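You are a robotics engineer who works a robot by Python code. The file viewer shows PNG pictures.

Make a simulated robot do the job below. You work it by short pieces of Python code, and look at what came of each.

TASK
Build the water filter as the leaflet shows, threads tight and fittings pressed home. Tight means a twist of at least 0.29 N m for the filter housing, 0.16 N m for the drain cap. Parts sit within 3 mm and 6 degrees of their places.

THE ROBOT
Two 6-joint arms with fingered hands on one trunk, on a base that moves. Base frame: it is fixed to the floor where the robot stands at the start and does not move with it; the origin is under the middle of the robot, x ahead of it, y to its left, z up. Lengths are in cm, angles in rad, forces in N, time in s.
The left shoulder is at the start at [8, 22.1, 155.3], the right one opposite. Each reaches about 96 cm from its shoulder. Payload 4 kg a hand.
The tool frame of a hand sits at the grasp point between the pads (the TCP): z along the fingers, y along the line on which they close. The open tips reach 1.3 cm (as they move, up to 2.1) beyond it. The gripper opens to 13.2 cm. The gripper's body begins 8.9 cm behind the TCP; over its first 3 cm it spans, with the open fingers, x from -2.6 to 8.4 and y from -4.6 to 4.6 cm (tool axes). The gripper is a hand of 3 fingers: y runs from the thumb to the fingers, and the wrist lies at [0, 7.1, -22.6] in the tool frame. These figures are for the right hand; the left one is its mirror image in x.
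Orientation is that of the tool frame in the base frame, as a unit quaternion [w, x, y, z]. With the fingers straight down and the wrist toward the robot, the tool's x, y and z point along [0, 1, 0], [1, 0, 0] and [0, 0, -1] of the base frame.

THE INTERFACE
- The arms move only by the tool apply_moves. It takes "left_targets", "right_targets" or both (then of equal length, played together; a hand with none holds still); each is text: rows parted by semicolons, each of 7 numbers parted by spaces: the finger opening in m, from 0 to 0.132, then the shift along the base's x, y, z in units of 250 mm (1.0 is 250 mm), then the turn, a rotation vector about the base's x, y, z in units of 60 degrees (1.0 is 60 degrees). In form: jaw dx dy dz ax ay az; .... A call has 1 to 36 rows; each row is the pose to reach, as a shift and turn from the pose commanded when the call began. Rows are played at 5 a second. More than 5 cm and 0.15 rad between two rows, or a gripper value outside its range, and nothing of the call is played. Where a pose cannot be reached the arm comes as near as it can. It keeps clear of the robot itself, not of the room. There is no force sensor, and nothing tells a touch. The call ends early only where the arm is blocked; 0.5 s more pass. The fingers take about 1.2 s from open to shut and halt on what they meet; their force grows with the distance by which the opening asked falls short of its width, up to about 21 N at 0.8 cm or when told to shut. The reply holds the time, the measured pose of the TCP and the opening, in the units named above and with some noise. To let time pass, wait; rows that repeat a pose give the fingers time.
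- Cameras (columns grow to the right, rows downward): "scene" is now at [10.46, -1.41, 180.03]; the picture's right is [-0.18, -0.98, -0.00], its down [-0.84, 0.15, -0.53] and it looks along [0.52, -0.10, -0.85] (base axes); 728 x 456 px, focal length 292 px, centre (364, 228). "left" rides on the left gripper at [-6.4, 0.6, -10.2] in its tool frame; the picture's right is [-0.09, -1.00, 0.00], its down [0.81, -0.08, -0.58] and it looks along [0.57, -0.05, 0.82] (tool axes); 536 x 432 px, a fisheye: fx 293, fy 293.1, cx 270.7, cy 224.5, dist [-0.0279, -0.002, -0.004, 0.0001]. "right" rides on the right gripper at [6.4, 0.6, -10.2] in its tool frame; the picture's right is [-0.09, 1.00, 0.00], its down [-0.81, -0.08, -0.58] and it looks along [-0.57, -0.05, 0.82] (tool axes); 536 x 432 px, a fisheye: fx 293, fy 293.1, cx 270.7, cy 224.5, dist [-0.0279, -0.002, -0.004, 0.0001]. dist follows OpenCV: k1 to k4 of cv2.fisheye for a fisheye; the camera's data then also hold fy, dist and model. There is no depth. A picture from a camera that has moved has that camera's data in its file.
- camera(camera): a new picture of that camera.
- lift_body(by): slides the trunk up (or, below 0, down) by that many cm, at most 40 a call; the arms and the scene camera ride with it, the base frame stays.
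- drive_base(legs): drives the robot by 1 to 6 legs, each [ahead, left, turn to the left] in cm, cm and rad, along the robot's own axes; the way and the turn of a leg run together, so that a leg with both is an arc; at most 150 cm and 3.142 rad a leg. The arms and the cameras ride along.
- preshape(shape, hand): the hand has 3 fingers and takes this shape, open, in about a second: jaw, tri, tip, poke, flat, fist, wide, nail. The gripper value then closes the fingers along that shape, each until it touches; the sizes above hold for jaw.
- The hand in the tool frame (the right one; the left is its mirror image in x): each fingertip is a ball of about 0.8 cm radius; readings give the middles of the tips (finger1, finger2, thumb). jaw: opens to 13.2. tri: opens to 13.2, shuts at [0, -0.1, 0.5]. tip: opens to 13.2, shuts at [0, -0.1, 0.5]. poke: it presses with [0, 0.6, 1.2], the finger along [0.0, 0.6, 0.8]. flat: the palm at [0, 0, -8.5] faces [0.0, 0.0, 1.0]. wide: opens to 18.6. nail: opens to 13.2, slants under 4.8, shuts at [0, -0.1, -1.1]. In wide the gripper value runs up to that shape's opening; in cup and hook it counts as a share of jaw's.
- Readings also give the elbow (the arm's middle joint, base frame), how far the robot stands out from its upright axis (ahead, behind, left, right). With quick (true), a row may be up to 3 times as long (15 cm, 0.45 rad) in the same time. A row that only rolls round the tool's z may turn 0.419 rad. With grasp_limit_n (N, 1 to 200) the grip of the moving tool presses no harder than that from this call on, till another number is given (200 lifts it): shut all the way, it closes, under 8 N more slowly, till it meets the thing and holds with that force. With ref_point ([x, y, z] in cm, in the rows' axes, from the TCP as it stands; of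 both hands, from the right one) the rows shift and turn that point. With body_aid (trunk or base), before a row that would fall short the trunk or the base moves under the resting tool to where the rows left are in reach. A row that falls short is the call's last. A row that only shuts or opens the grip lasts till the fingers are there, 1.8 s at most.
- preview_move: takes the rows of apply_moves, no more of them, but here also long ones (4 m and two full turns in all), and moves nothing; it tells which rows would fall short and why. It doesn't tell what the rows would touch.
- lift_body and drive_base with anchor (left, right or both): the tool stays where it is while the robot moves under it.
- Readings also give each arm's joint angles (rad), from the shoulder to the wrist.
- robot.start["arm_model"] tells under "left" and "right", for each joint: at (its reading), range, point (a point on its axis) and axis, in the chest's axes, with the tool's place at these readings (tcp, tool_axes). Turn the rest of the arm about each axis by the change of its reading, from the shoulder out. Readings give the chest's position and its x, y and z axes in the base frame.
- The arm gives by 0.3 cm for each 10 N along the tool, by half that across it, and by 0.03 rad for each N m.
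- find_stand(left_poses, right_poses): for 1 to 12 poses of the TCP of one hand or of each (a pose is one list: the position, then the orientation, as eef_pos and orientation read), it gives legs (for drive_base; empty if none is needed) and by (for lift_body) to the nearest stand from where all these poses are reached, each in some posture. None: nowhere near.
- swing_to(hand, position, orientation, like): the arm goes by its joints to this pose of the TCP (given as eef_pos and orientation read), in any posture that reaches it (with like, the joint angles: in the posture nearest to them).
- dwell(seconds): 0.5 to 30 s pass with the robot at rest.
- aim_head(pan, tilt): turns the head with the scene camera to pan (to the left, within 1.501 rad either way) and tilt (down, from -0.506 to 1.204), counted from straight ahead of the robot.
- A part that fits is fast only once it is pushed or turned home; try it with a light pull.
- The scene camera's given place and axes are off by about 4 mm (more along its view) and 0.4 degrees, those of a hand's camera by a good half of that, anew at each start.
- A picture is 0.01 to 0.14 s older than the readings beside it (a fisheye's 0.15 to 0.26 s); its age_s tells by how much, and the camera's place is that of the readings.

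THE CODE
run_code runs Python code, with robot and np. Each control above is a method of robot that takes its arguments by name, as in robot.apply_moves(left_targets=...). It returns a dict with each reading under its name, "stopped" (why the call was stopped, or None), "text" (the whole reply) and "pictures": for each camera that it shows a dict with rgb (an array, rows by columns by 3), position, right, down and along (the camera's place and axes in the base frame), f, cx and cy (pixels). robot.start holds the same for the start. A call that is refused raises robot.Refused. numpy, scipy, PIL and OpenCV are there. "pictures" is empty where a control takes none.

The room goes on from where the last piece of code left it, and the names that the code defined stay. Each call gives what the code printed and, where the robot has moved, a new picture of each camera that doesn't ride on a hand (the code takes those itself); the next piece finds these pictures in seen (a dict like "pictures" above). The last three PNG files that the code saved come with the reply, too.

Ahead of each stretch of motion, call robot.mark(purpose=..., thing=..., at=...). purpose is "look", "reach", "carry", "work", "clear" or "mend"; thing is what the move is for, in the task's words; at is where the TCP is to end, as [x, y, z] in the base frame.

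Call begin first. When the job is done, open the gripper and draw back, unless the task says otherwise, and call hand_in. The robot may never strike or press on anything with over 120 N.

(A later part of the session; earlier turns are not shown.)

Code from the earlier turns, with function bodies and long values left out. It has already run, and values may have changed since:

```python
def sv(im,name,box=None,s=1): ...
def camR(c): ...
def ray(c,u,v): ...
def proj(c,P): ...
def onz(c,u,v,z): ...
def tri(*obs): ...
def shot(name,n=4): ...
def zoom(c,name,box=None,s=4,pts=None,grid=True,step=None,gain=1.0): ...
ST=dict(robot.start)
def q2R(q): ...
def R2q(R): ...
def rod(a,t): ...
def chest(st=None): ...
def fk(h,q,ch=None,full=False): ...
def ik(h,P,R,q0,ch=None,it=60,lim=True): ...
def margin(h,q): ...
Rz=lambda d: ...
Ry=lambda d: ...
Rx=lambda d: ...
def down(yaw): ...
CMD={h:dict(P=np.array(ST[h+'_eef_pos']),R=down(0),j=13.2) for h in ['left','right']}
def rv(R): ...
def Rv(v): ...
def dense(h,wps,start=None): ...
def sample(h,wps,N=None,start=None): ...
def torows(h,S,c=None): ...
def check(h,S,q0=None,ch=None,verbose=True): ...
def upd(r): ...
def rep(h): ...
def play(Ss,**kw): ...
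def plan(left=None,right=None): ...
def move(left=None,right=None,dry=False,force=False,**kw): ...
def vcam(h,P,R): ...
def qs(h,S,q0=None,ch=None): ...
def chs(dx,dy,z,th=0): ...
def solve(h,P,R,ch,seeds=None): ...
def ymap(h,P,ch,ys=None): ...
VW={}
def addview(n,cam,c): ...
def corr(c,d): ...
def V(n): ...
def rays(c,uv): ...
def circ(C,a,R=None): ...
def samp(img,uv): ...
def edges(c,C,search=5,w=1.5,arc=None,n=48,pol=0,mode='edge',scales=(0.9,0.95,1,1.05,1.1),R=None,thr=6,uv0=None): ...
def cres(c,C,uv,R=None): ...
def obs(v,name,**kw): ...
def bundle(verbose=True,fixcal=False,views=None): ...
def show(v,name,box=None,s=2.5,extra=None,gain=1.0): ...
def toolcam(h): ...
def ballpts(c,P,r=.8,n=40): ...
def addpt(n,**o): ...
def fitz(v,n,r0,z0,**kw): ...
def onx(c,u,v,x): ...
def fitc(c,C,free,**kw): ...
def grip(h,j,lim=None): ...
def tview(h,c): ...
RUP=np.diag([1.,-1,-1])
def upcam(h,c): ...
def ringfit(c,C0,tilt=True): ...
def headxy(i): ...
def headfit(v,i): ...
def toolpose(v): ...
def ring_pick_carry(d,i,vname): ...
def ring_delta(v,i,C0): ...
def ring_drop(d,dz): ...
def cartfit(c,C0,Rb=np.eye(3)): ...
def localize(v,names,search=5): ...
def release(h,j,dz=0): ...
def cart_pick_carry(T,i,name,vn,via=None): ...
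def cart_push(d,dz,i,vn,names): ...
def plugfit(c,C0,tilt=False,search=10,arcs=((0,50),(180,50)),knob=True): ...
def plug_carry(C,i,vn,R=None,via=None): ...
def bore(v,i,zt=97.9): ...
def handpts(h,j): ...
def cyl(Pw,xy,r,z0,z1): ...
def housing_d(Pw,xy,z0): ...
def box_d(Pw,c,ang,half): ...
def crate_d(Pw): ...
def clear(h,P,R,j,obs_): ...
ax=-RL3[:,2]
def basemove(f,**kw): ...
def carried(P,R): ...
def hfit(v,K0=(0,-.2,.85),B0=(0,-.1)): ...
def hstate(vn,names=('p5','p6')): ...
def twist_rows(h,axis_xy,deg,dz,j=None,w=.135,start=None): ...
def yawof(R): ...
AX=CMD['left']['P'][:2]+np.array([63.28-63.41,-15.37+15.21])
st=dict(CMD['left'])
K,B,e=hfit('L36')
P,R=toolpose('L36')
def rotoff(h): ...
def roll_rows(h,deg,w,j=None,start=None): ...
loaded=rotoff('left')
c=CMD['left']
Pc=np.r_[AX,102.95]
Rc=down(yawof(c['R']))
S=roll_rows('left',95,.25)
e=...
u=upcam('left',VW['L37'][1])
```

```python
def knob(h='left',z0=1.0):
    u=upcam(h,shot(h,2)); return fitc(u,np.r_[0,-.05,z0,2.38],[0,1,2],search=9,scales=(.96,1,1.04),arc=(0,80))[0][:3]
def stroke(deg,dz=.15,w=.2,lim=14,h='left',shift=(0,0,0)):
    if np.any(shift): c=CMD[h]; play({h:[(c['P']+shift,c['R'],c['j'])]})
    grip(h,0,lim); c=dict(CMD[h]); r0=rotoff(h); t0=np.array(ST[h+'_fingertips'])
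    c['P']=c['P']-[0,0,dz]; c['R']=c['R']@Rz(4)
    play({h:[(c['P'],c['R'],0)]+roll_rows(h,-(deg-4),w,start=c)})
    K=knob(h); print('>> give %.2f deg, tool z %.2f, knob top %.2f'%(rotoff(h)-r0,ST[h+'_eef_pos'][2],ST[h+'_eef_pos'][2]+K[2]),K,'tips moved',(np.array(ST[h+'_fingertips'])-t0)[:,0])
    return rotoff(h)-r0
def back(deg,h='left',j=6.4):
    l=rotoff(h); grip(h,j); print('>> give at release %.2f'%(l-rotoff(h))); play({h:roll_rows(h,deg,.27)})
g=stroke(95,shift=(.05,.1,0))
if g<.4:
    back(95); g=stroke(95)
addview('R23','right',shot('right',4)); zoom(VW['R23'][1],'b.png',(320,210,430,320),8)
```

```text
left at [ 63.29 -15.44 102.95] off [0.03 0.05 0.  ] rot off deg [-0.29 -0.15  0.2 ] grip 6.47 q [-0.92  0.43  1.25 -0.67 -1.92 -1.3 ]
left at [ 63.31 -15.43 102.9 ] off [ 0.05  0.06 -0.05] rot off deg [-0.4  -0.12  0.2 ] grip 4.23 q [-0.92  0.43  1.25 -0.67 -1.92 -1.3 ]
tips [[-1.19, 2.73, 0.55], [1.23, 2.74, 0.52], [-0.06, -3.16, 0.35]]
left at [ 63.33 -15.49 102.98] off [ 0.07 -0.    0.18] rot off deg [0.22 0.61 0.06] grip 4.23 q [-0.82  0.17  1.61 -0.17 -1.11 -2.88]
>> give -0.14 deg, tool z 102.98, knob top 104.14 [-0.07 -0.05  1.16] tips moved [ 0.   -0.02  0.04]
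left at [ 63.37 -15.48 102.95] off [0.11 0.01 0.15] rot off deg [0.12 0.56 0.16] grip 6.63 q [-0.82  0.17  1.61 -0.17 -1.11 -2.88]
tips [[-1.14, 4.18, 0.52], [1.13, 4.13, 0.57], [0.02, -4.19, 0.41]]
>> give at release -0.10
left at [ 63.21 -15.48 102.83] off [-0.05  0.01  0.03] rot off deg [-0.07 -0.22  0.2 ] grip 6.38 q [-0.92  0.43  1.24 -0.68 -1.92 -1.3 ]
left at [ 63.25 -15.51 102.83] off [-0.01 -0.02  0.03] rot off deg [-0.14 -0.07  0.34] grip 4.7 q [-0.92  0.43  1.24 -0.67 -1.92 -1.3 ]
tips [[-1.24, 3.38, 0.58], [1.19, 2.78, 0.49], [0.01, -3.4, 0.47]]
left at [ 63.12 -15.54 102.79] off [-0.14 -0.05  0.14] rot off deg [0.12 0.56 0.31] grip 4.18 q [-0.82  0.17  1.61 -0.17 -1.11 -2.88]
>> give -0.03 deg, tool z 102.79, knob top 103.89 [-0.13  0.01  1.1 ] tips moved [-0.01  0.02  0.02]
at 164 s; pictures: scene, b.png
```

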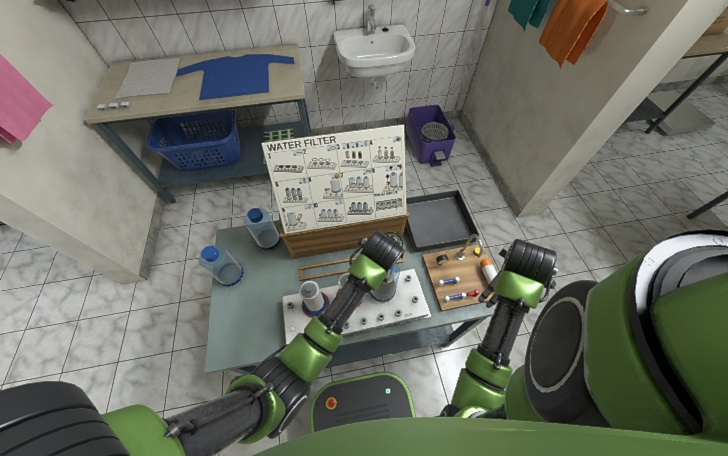

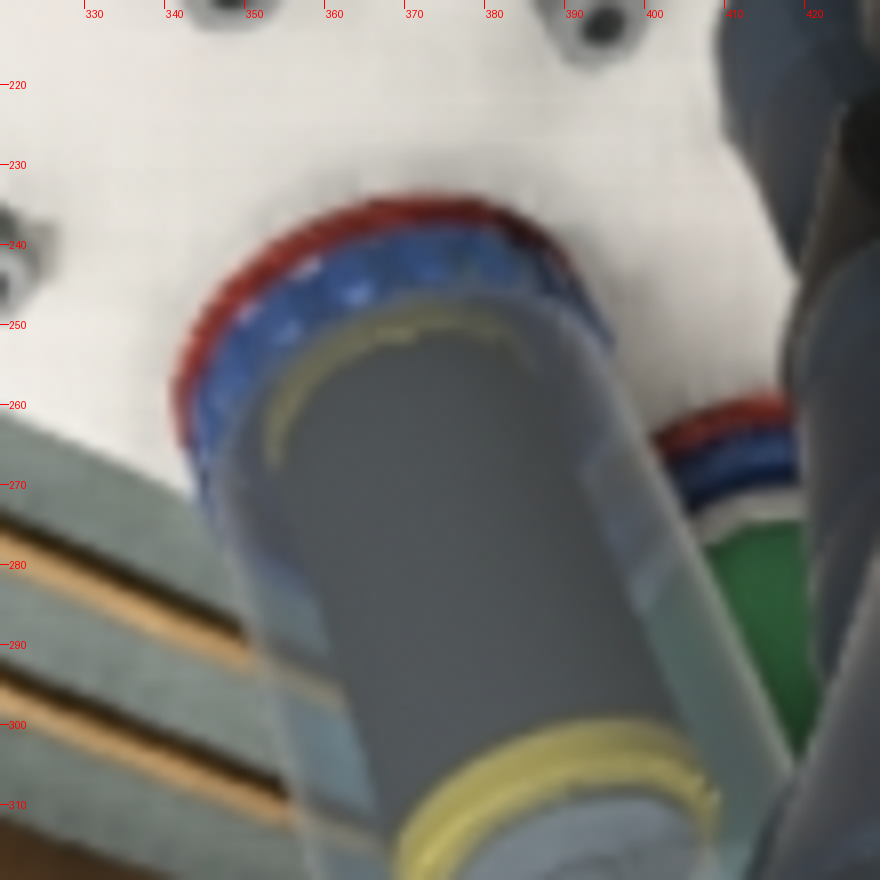

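```python
def ringz(v,i=3):
    localize(v,['pf1','pf2','p6']); return fitc(V(v),np.r_[headxy(i),86.6,4.52],[2],search=3,scales=(1,),arc=(180,60),w=1.5)[0][2]
print([round(float(ringz(v)),2) for v in['R20','R21','R22','R23']])
for k in range(2):
    back(95); g=stroke(95,dz=.11)
    addview('R24_%d'%k,'right',shot('right',4)); print('ring top',ringz('R24_%d'%k))
    if g>.35: break
zoom(VW['R24_%d'%k][1],'b.png',(320,210,430,320),8)
```

```text
R20 VC [ 0.11 -0.02  0.03  0.01  0.04  0.01] {'pf1': 0.03, 'pf2': 0.09, 'p6': 0.08}
R21 VC [ 0.05 -0.    0.05  0.01  0.01  0.02] {'pf1': 0.03, 'pf2': 0.35, 'p6': 0.09}
R22 VC [ 0.05 -0.13  0.03  0.06  0.01  0.01] {'pf1': 0.04, 'pf2': 0.05, 'p6': 0.08}
R23 VC [ 0.07 -0.   -0.02 -0.01  0.04 -0.  ] {'pf1': 0.06, 'pf2': 0.05, 'p6': 0.06}
[85.25, 85.24, 87.15, 87.0]
left at [ 63.35 -15.51 102.72] off [ 0.09 -0.02  0.07] rot off deg [0.11 0.3  0.31] grip 6.63 q [-0.82  0.17  1.61 -0.17 -1.1  -2.88]
tips [[-1.16, 4.18, 0.51], [1.23, 4.15, 0.53], [-0.05, -4.18, 0.4]]
>> give at release -0.00
left at [ 63.23 -15.57 102.76] off [-0.03 -0.08  0.11] rot off deg [-0.18 -0.18 -0.02] grip 6.49 q [-0.92  0.43  1.24 -0.67 -1.91 -1.3 ]
left at [ 63.31 -15.47 102.79] off [0.05 0.02 0.14] rot off deg [-0.18 -0.18  0.09] grip 6.49 q [-0.92  0.43  1.24 -0.67 -1.91 -1.3 ]
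tips [[-1.16, 4.08, 0.49], [1.11, 4.13, 0.5], [-0.03, -4.06, 0.37]]
left at [ 63.27 -15.38 102.76] off [0.01 0.11 0.22] rot off deg [0.06 0.15 0.31] grip 6.46 q [-0.82  0.17  1.61 -0.17 -1.1  -2.88]
>> give 0.22 deg, tool z 102.76, knob top 104.11 [-0.16 -0.07  1.35] tips moved [-0.03  0.    0.03]
R24_0 VC [ 0.08  0.02  0.03 -0.01  0.03  0.01] {'pf1': 0.03, 'pf2': 0.05, 'p6': 0.1}
ring top 86.96633402440818
left at [ 63.25 -15.39 102.74] off [-0.01  0.1   0.2 ] rot off deg [0.11 0.3  0.16] grip 6.54 q [-0.82  0.17  1.61 -0.17 -1.1  -2.88]
tips [[-1.19, 4.24, 0.49], [1.11, 4.13, 0.5], [0.0, -4.04, 0.48]]
>> give at release 0.15
left at [ 63.2  -15.54 102.9 ] off [-0.06 -0.05  0.36] rot off deg [-0.11  0.03  0.09] grip 6.49 q [-0.92  0.43  1.23 -0.67 -1.91 -1.3 ]
left at [ 63.25 -15.42 102.77] off [-0.01  0.07  0.23] rot off deg [-0.18  0.18  0.2 ] grip 6.46 q [-0.91  0.43  1.23 -0.67 -1.91 -1.3 ]
tips [[-1.16, 4.05, 0.52], [1.18, 3.98, 0.51], [0.02, -4.13, 0.43]]
left at [ 63.25 -15.33 102.71] off [-0.01  0.16  0.28] rot off deg [0.21 0.35 0.57] grip 6.46 q [-0.82  0.17  1.6  -0.18 -1.11 -2.87]
>> give 0.37 deg, tool z 102.71, knob top 104.07 [-0.12 -0.06  1.36] tips moved [-0.06  0.05 -0.09]
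R24_1 VC [ 0.07  0.03 -0.01 -0.01  0.04  0.01] {'pf1': 0.03, 'pf2': 0.04, 'p6': 0.06}
ring top 86.98237302975222
at 178 s; pictures: scene, b.png
```

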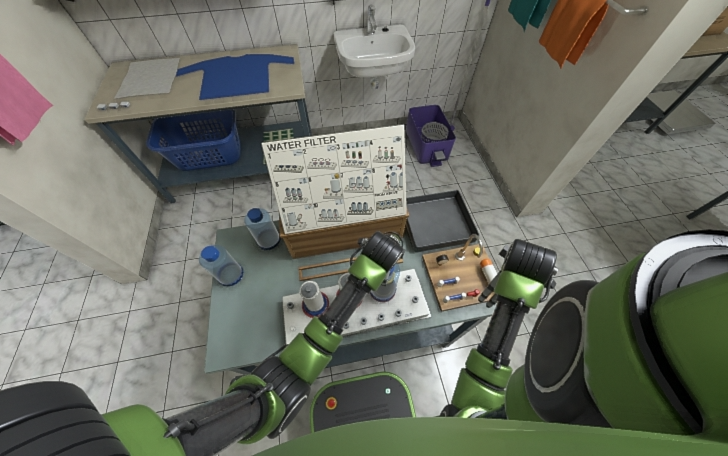

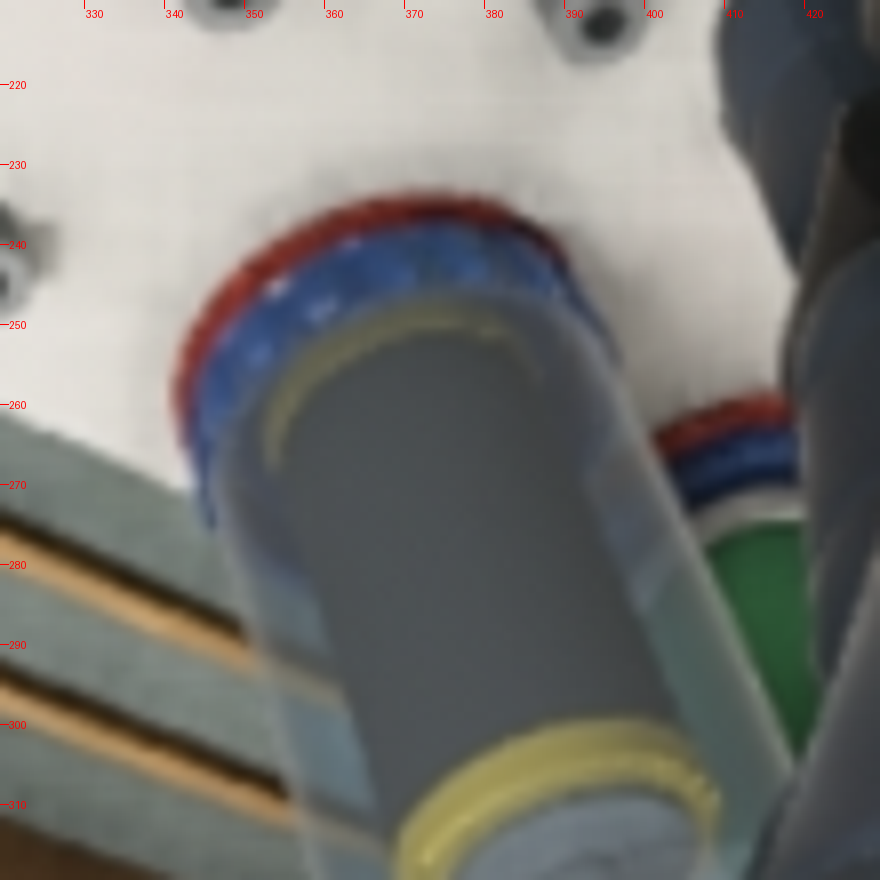

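```python
robot.mark(purpose='mend',thing='filter housing',at=list(CMD['left']['P']+[0,0,.7]))
c=CMD['left']; st=dict(P=c['P']+[0,0,.72],R=c['R']@Rz(-4),j=6.4)
play({'left':[(c['P']+[0,0,.4],c['R'],6.4),(st['P'],st['R'],6.4)]+roll_rows('left',91,.27,start=st)})
print(knob(z0=.8))
robot.mark(purpose='work',thing='filter housing',at=list(CMD['left']['P']))
def stroke(deg,dz=.08,w=.2,lim=14,h='left',wmax=4.5,z0=.85):
    grip(h,0,lim)
    if ST[h+'_grip_width']>wmax: print('!! not gripped'); return None
    c=dict(CMD[h]); r0=rotoff(h); t0=np.array(ST[h+'_fingertips'])
    c['P']=c['P']-[0,0,dz]; c['R']=c['R']@Rz(4)
    play({h:[(c['P'],c['R'],0)]+roll_rows(h,-(deg-4),w,start=c)})
    K=knob(h,z0); print('>> give %.2f deg, tool z %.2f, knob top %.2f'%(rotoff(h)-r0,ST[h+'_eef_pos'][2],ST[h+'_eef_pos'][2]+K[2]),K,'tips moved',(np.array(ST[h+'_fingertips'])-t0)[:,0])
    return rotoff(h)-r0
g=stroke(95)
addview('R25','right',shot('right',4)); print('ring top',ringz('R25'))
zoom(VW['R25'][1],'b.png',(320,210,430,320),8); zoom(shot('left',3),'a.png',None,2)
```

```text
left at [ 63.14 -15.47 103.27] off [-0.12  0.02  0.12] rot off deg [-0.1  -0.33 -0.02] grip 6.41 q [-0.92  0.43  1.25 -0.68 -1.92 -1.31]
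[-0.16  0.02  0.88]
left at [ 63.25 -15.52 103.16] off [-0.01 -0.03  0.01] rot off deg [-0.18 -0.18 -0.02] grip 4.11 q [-0.92  0.43  1.25 -0.68 -1.92 -1.31]
tips [[-1.2, 2.75, 0.51], [1.12, 2.69, 0.49], [-0.02, -3.01, 0.2]]
left at [ 63.31 -15.42 103.12] off [0.05 0.07 0.05] rot off deg [-0.19  0.42  0.16] grip 4.08 q [-0.82  0.17  1.62 -0.17 -1.11 -2.88]
>> give 0.18 deg, tool z 103.12, knob top 103.83 [-0.05 -0.07  0.71] tips moved [-0.02  0.    0.  ]
R25 VC [ 0.07  0.02  0.02 -0.01  0.03  0.01] {'pf1': 0.02, 'pf2': 0.03, 'p6': 0.14}
ring top 86.7580675994409
at 185 s; pictures: scene, b.png, a.png
```

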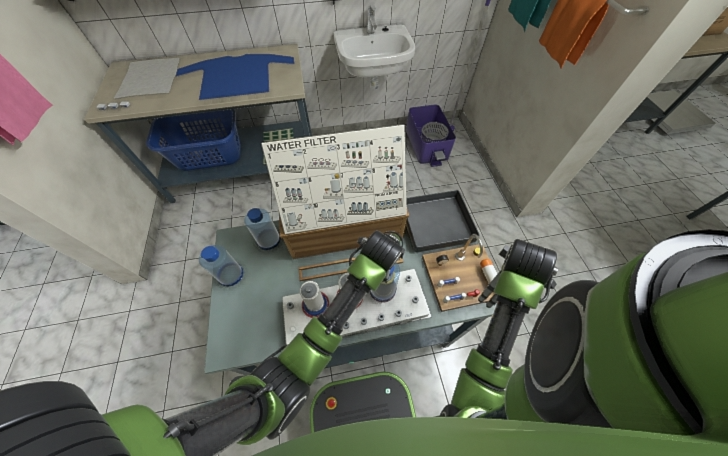

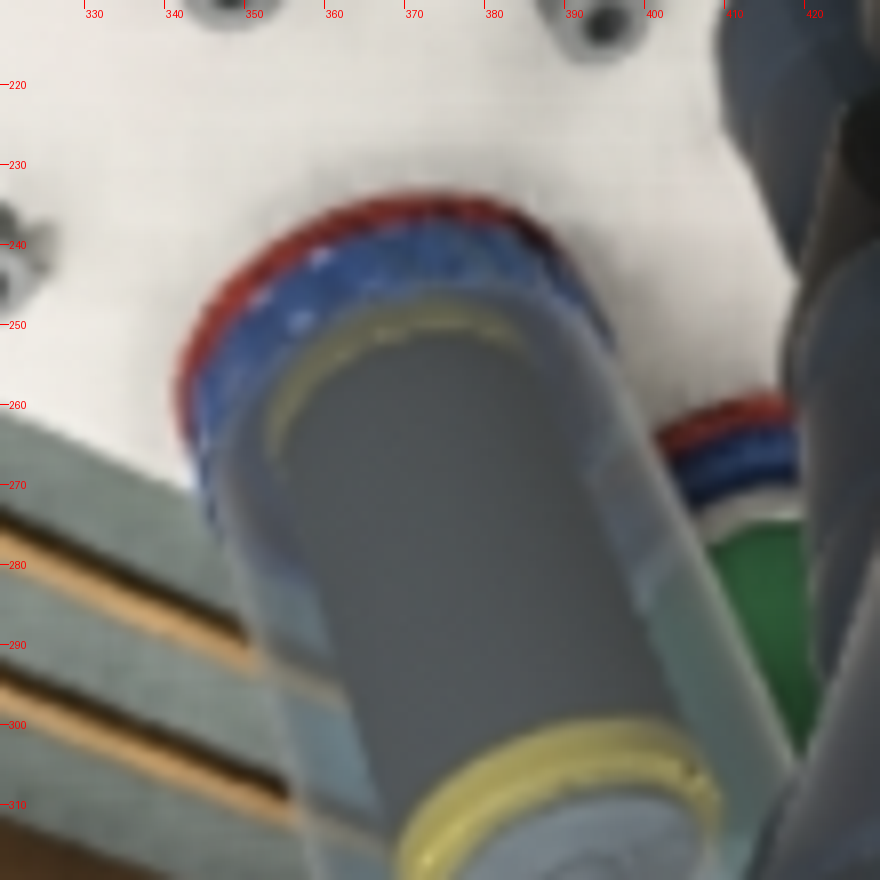

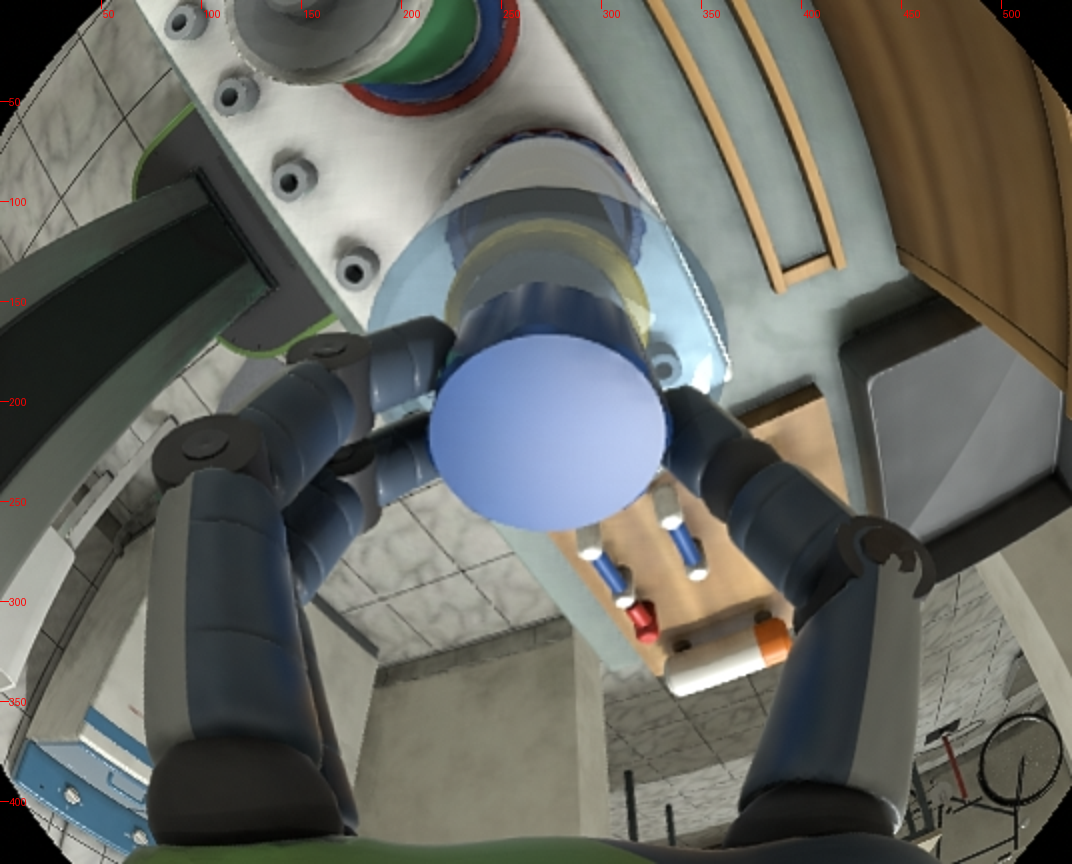

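```python
back(95); g=stroke(95,dz=.18)
addview('R26','right',shot('right',4)); print('ring top',ringz('R26'))
zoom(VW['R26'][1],'b.png',(320,210,430,320),8)
```

```text
left at [ 63.33 -15.52 103.26] off [ 0.07 -0.03  0.19] rot off deg [-0.19  0.42  0.31] grip 6.35 q [-0.82  0.17  1.62 -0.17 -1.11 -2.88]
tips [[-1.19, 3.99, 0.52], [1.22, 4.01, 0.47], [0.01, -4.12, 0.4]]
>> give at release -0.15
left at [ 63.37 -15.52 103.01] off [ 0.11 -0.03 -0.06] rot off deg [-0.1  -0.33  0.09] grip 6.36 q [-0.92  0.43  1.25 -0.68 -1.92 -1.3 ]
left at [ 63.42 -15.49 102.96] off [ 0.16 -0.   -0.11] rot off deg [-0.18 -0.18  0.09] grip 4.18 q [-0.92  0.43  1.25 -0.67 -1.92 -1.31]
tips [[-1.22, 2.72, 0.43], [1.2, 2.74, 0.54], [-0.04, -3.0, 0.28]]
left at [ 63.31 -15.35 102.97] off [0.05 0.14 0.08] rot off deg [0.06 0.41 0.42] grip 4.16 q [-0.82  0.17  1.61 -0.17 -1.11 -2.88]
>> give 0.33 deg, tool z 102.97, knob top 103.74 [-0.01 -0.07  0.77] tips moved [0. 0. 0.]
R26 VC [ 0.08  0.02  0.01 -0.01  0.04  0.02] {'pf1': 0.02, 'pf2': 0.05, 'p6': 0.06}
ring top 86.71129825813588
at 194 s; pictures: scene, b.png
```

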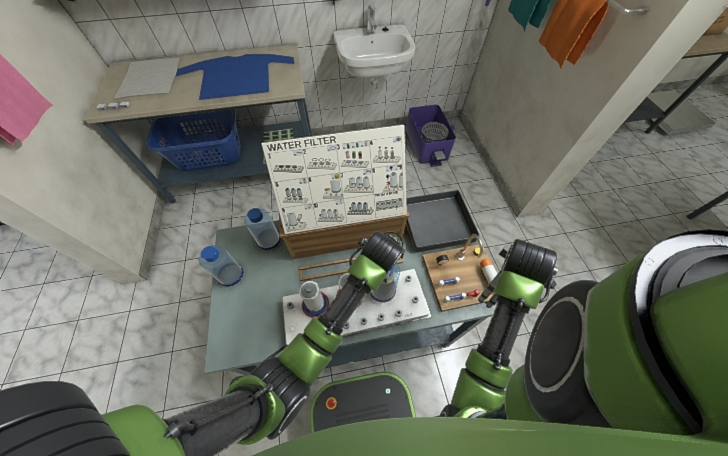

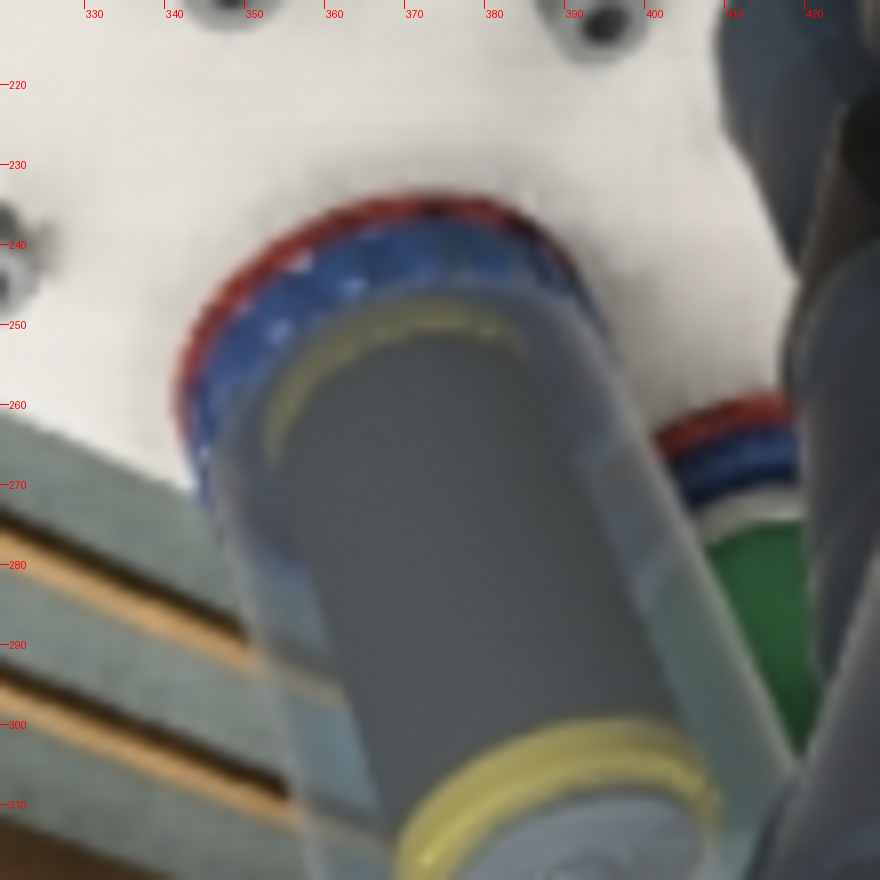

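```python
def prof(v,i=3,ang=0,r=4.7):
    c=V(v); H=headxy(i); f=np.arctan2(c['position'][1]-H[1],c['position'][0]-H[0]); zs=np.arange(83.2,88,.1)
    img=c['rgb'].astype(float); a=f+np.radians(np.linspace(-25,25,25))
    return zs,np.array([samp(img,proj(c,circ(np.r_[H,z,r],a))).mean(0) for z in zs])
import matplotlib; matplotlib.use('Agg'); import matplotlib.pyplot as plt
fig,ax=plt.subplots(1,2,figsize=(13,6))
for v in['R19','R20','R21','R22','R23','R25','R26']:
    zs,p=prof(v); ax[0].plot(zs,p[:,0]-p[:,2],label=v); ax[1].plot(zs,p[:,0],label=v)
ax[0].legend(); ax[0].grid(); ax[1].grid(); fig.savefig('a.png')
L38=shot('left',6); zoom(L38,'b.png',(195,45,350,200),7,gain=1.3)
```

```text
Traceback (most recent call last):
  File "code85", line 6, in <module>
    import matplotlib; matplotlib.use('Agg'); import matplotlib.pyplot as plt
    ^^^^^^^^^^^^^^^^^
ModuleNotFoundError: No module named 'matplotlib'
at 194 s; pictures: none, as the robot has not moved
```

```python
def cross(zs,y,lo,hi,lev=None,sgn=1):
    m=(zs>=lo)&(zs<=hi); z=zs[m]; g=np.gradient(y[m])*sgn; w=np.maximum(g-g.max()*.5,0); return (z*w).sum()/w.sum()
for v in['R18','R19','R20','R21','R22','R23','R24_1','R25','R26']:
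    zs,p=prof(v); rb=p[:,0]-p[:,2]
    print(v,'ring foot %.2f  red/blue %.2f  collar top %.2f'%(cross(zs,p[:,1],83.2,84.5,sgn=-1),cross(zs,rb,84.2,86,sgn=-1),cross(zs,rb,86,87.9)))
L38=shot('left',6); zoom(L38,'b.png',(195,45,350,200),7,gain=1.3)
```

```text
R18 ring foot 84.10  red/blue 85.20  collar top 87.31
R19 ring foot 84.09  red/blue 85.21  collar top 86.29
R20 ring foot 84.13  red/blue 85.25  collar top 87.52
R21 ring foot 84.12  red/blue 85.21  collar top 87.44
R22 ring foot 84.10  red/blue 85.20  collar top 87.36
R23 ring foot 84.13  red/blue 85.18  collar top 87.24
R24_1 ring foot 84.12  red/blue 85.15  collar top 87.27
R25 ring foot 84.13  red/blue 85.08  collar top 87.21
R26 ring foot 84.13  red/blue 85.00  collar top 87.14
at 194 s; pictures: b.png
```

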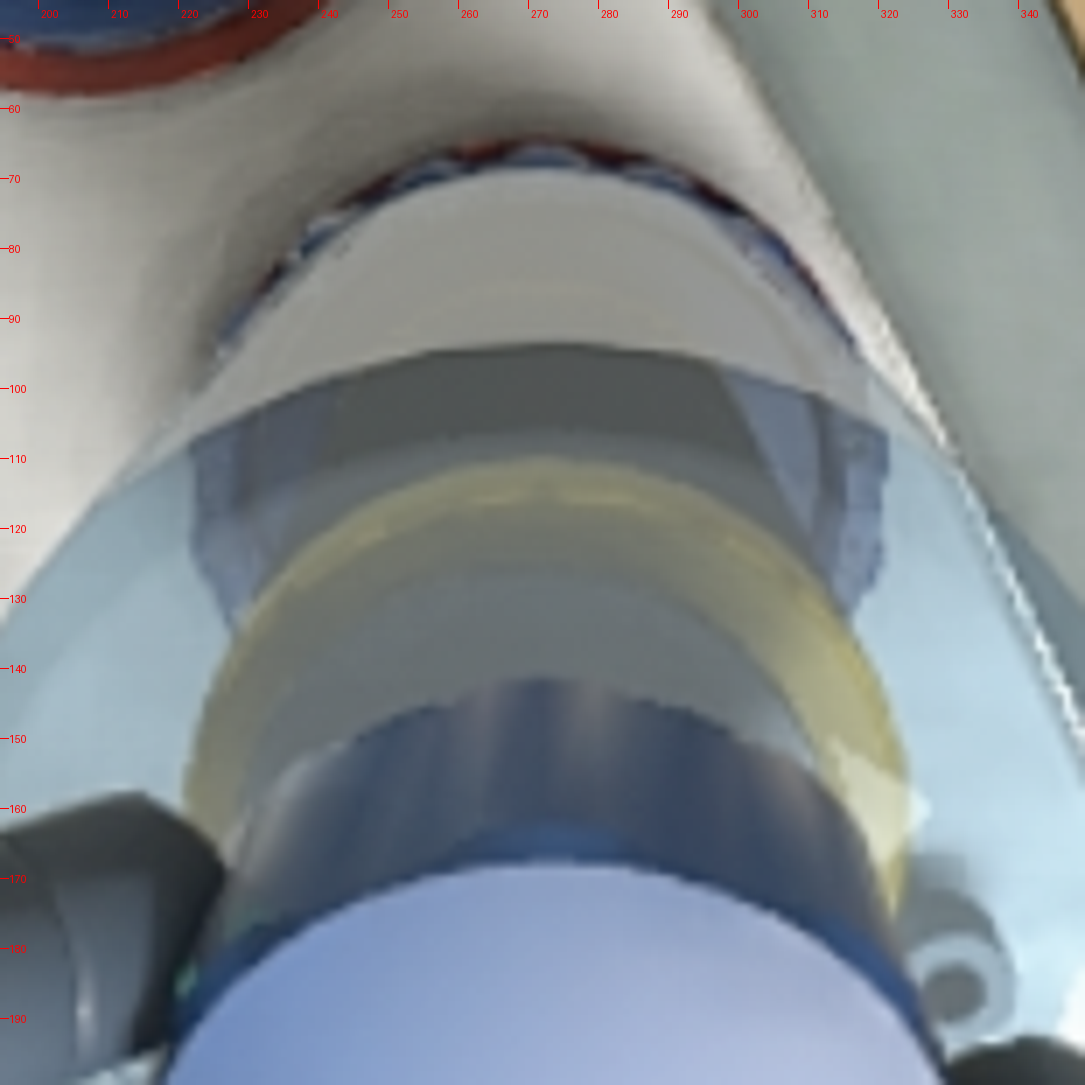

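```python
def cycle_rows(h,b,f,dz=.08,jo=6.1,wb=.3,wf=.24,shift=(0,0,0)):
    c=dict(CMD[h]); S=[(c['P'],c['R'],jo)]; c['j']=jo
    S+=roll_rows(h,b-4,wb,start=c); c=dict(P=c['P']+shift,R=S[-1][1]@Rz(-4),j=jo); S+=[(c['P'],c['R'],jo),(c['P'],c['R'],0)]
    c=dict(P=c['P']-[0,0,dz],R=c['R']@Rz(4),j=0); S+=[(c['P'],c['R'],0)]+roll_rows(h,-(f-4),wf,start=c)
    return S
for b,f in[(102,105),(105,108),(100,103)]:
    S=cycle_rows('left',b,f); q=qs('left',S); print(b,f,len(S),q[:,4].min(),q[:,5].min(),robot.preview_move(left_targets=torows('left',S))['text'][:110])
```

```text
102 105 20 -1.9651691948624064 -2.9478361507280635 every row is in reach
left fingertips at the last pose, as now bent (base frame): [[62.1, -12.8, 102.4], [60.5
105 108 20 -1.9891563730320745 -2.9478371799167546 every row is in reach
left fingertips at the last pose, as now bent (base frame): [[62.1, -12.8, 102.4], [60.5
100 103 20 -1.9487673346454917 -2.9478355344705136 every row is in reach
left fingertips at the last pose, as now bent (base frame): [[62.1, -12.8, 102.4], [60.5
at 194 s; pictures: scene
```

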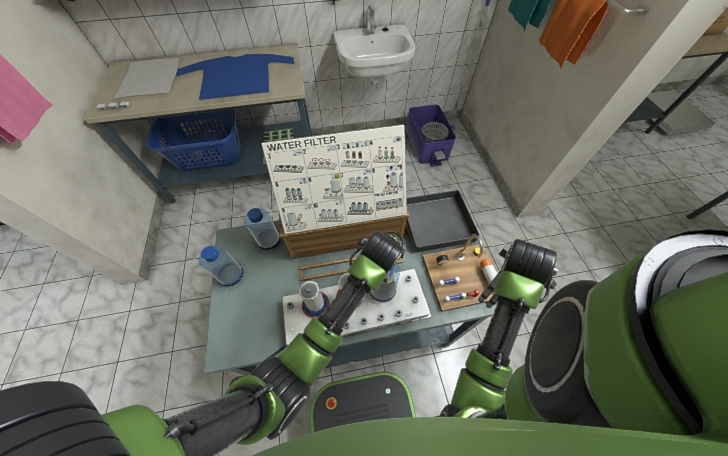

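```python
NV=[0]
def collar(i=3):
    NV[0]+=1; v='Rc%d'%NV[0]; addview(v,'right',shot('right',4))
    import io,contextlib
    with contextlib.redirect_stdout(io.StringIO()): localize(v,['pf1','pf2','p6'])
    zs,p=prof(v,i); rb=p[:,0]-p[:,2]; return v,round(float(cross(zs,rb,84.2,86,sgn=-1)),2),round(float(cross(zs,rb,85.8,87.9)),2)
def cycle(b,f,h='left',dz=.085,lim=14,z0=.8,**kw):
    r=play({h:cycle_rows(h,b,f,dz,**kw)},grasp_limit_n=lim); K=knob(h,z0)
    print('>> rot off %.2f knob top %.2f'%(rotoff(h),ST[h+'_eef_pos'][2]+K[2]),K,np.array(ST[h+'_fingertips'])[:,0],'t',ST['clock']); return rotoff(h),K
for k in range(3):
    g,K=cycle(103 if k==0 else 106,106); print(collar())
    if g>.65 or ST['left_grip_width']>4.5 or K[2]>1.05: break
zoom(VW['Rc%d'%NV[0]][1],'b.png',(320,210,430,320),8)
```

```text
left at [ 63.3  -15.37 102.77] off [ 0.04  0.12 -0.03] rot off deg [-0.18  0.42  0.29] grip 4.12 q [-0.81  0.17  1.61 -0.12 -1.1  -2.94]
>> rot off 0.29 knob top 103.63 [-0.08 -0.11  0.86] [-1.17  1.2   0.01] t 200.8
('Rc1', 84.93, 87.03)
left at [ 63.19 -15.43 102.85] off [-0.07  0.06  0.13] rot off deg [-0.29  0.37  0.29] grip 4.12 q [-0.81  0.17  1.62 -0.12 -1.1  -2.94]
>> rot off 0.29 knob top 103.49 [-0.06 -0.03  0.64] [-1.17  1.22  0.04] t 207.6
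('Rc2', 84.86, 87.05)
left at [ 63.25 -15.38 102.77] off [-0.01  0.11  0.13] rot off deg [-0.14  0.32  0.39] grip 4.11 q [-0.81  0.17  1.62 -0.13 -1.09 -2.94]
>> rot off 0.39 knob top 103.35 [-0.06 -0.05  0.58] [-1.17  1.22  0.  ] t 215.2
('Rc3', 84.75, 87.08)
at 215 s; pictures: scene, b.png
```

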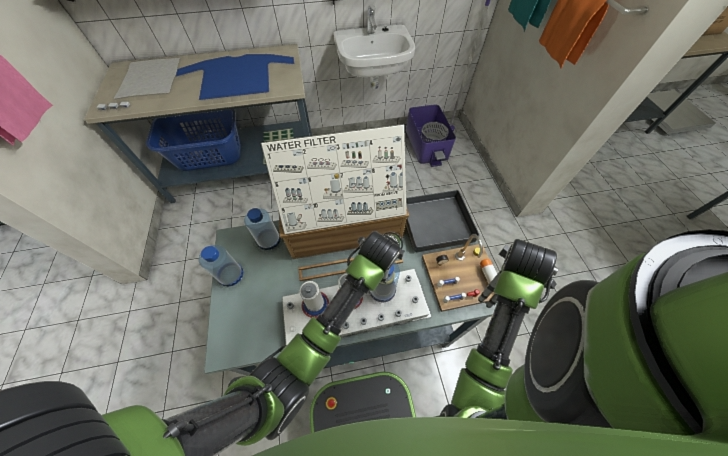

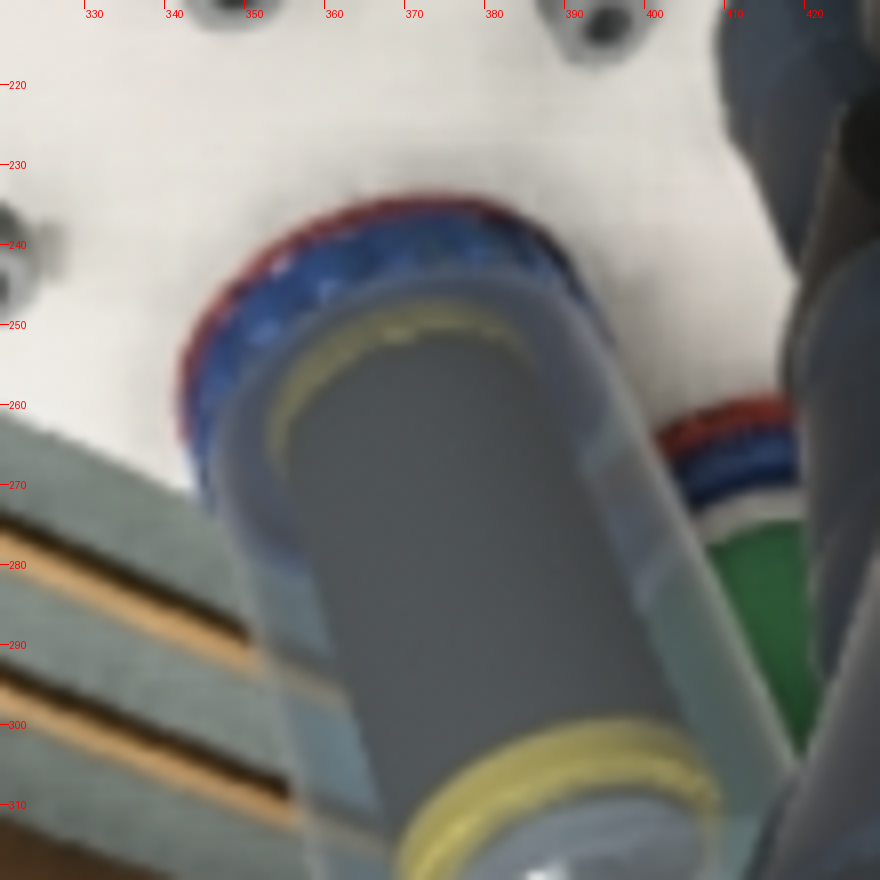

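```python
for k in range(3):
    g,K=cycle(106,106,dz=.12,shift=(0,0,-.1 if K[2]<.65 else 0),z0=.7); print(collar())
    if g>.6 or ST['left_grip_width']>4.5 or K[2]>1.0: break
zoom(VW['Rc%d'%NV[0]][1],'b.png',(320,210,430,320),8)
```

```text
left at [ 63.3  -15.51 102.42] off [ 0.04 -0.02  0.  ] rot off deg [-0.24  0.27  0.29] grip 4.14 q [-0.81  0.17  1.61 -0.13 -1.08 -2.94]
>> rot off 0.29 knob top 103.39 [-0.21 -0.12  0.97] [-1.17  1.2  -0.03] t 221.8
('Rc4', 84.68, 87.11)
left at [ 62.91 -15.93 102.34] off [-0.35 -0.44  0.05] rot off deg [-0.56  0.13  0.8 ] grip 4.05 q [-0.82  0.17  1.6  -0.14 -1.08 -2.92]
>> rot off 0.80 knob top 103.07 [-0.64 -0.15  0.73] [-1.16  1.19 -0.06] t 228.3
('Rc5', 84.63, 87.24)
at 228 s; pictures: scene, b.png
```

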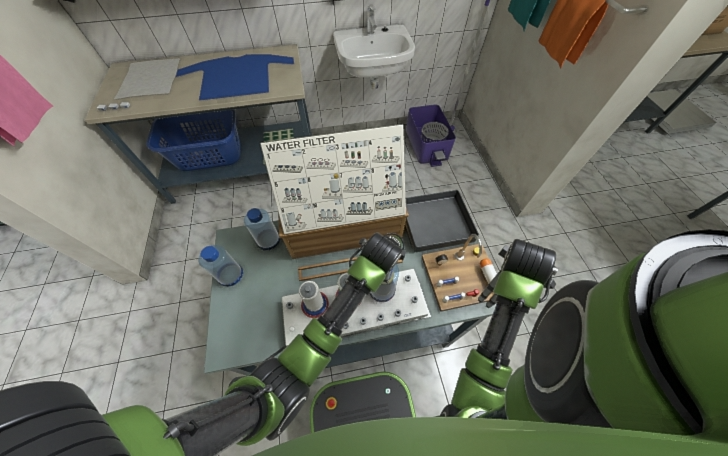

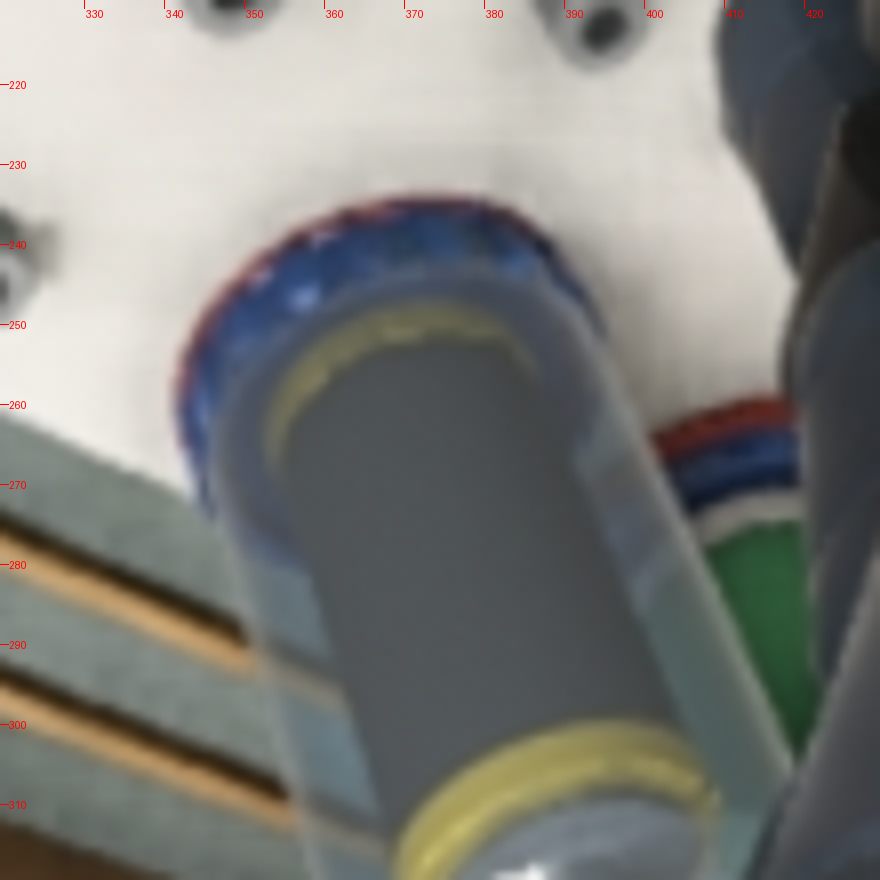

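```python
addview('L39','left',shot('left',4)); zoom(VW['L39'][1],'a.png',None,2.2); print(ST['left_fingertips'])
addview('S6','scene',shot('scene',4))
localize('Rc5',['pf1','pf2','p6'])
a=VW['Rc5'][1]['rgb'].astype(float); b=VW['R22'][1]['rgb'].astype(float)
sv(np.clip(128+(a-b)*2,0,255),'b.png',None,2)
```

```text
[[-1.16, 3.01, 0.46], [1.19, 2.26, 0.35], [-0.06, -2.84, 0.32]]
Rc5 VC [0.08 0.01 0.04 0.01 0.03 0.03] {'pf1': 0.07, 'pf2': 0.14, 'p6': 0.07}
at 228 s; pictures: a.png, b.png
```

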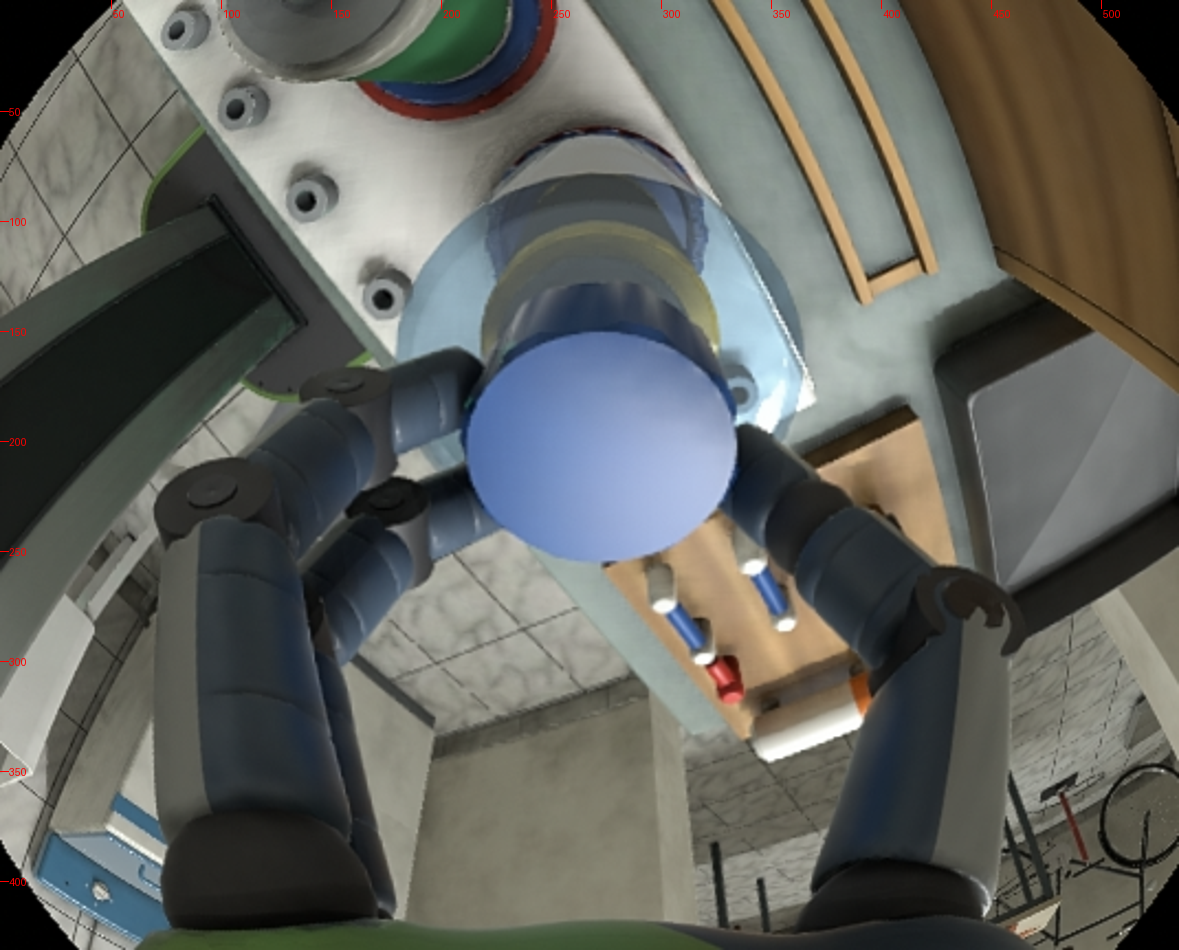

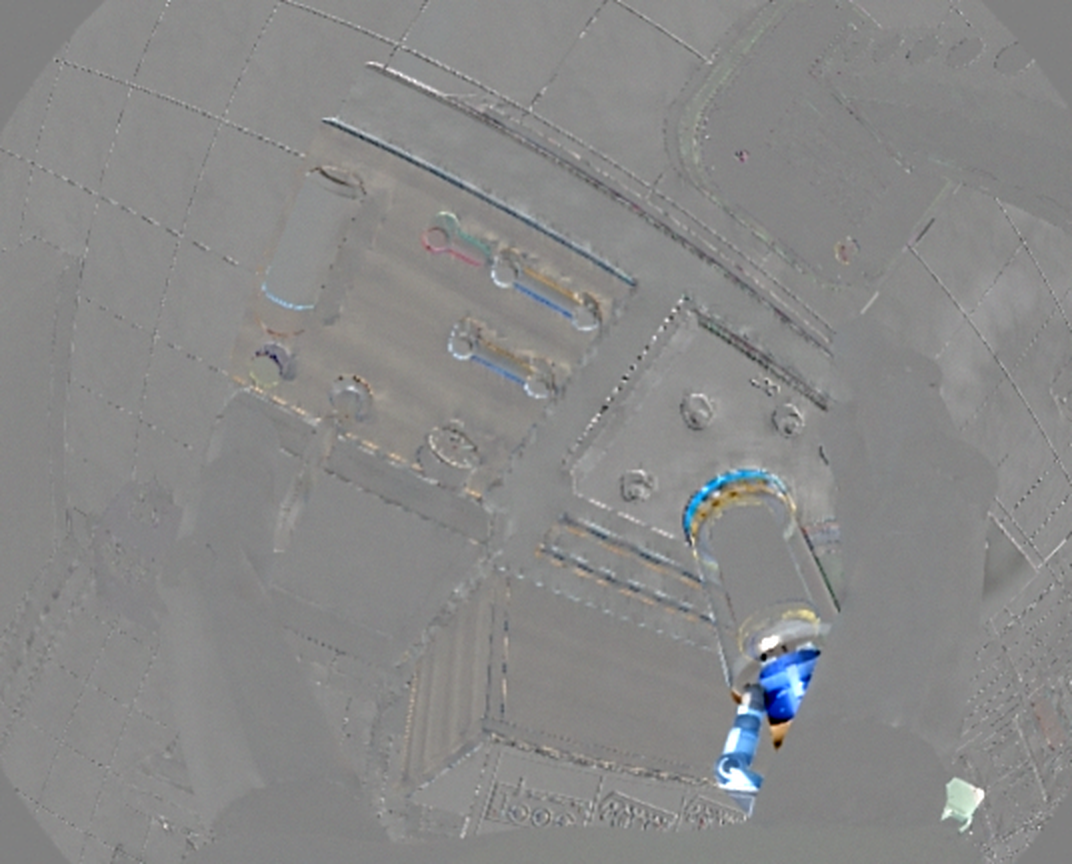

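```python
def final_twist(h,b=30,f=22,jo=6.1,lim=200):
    c=dict(CMD[h]); l0=rotoff(h); S=[(c['P'],c['R'],jo)]; c['j']=jo
    S+=roll_rows(h,b,.3,start=c); S+=[(S[-1][0],S[-1][1],0)]
    play({h:S},grasp_limit_n=lim); r0=rotoff(h); p0=np.array(ST[h+'_eef_pos']); a=shot(h,4); o='right' if h=='left' else 'left'; a2=shot(o,6); print(ST[h+'_fingertips'])
    play({h:roll_rows(h,-f,.1)}); b_=shot(h,4); b2=shot(o,6); print(ST[h+'_fingertips'])
    print('>> give %.2f deg = %.2f N m'%(rotoff(h)-r0,np.radians(rotoff(h)-r0)/.03),'side',np.array(ST[h+'_eef_pos'])-p0)
    return a,b_,a2,b2
a,b,a2,b2=final_twist('left')
sv(np.hstack([a['rgb'][50:290,170:380],b['rgb'][50:290,170:380]]),'a.png',None,3.5); sv(np.hstack([a2['rgb'][225:285,335:405],b2['rgb'][225:285,335:405]]),'b.png',None,10)
```

```text
left at [ 63.38 -15.48 102.38] off [0.12 0.01 0.08] rot off deg [-0.25 -0.05  0.25] grip 4.08 q [-0.88  0.21  1.55 -0.49 -1.25 -2.33]
[[-1.18, 2.75, 0.49], [1.24, 2.78, 0.56], [0.03, -2.97, 0.43]]
left at [ 63.15 -15.75 102.24] off [-0.11 -0.26 -0.06] rot off deg [-0.36  0.2   2.13] grip 4.04 q [-0.84  0.17  1.59 -0.26 -1.11 -2.72]
[[-1.18, 2.89, 0.5], [1.2, 2.52, 0.45], [0.06, -2.95, 0.23]]
>> give 1.88 deg = 1.09 N m side [-0.23 -0.27 -0.14]
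at 233 s; pictures: scene, a.png, b.png
```

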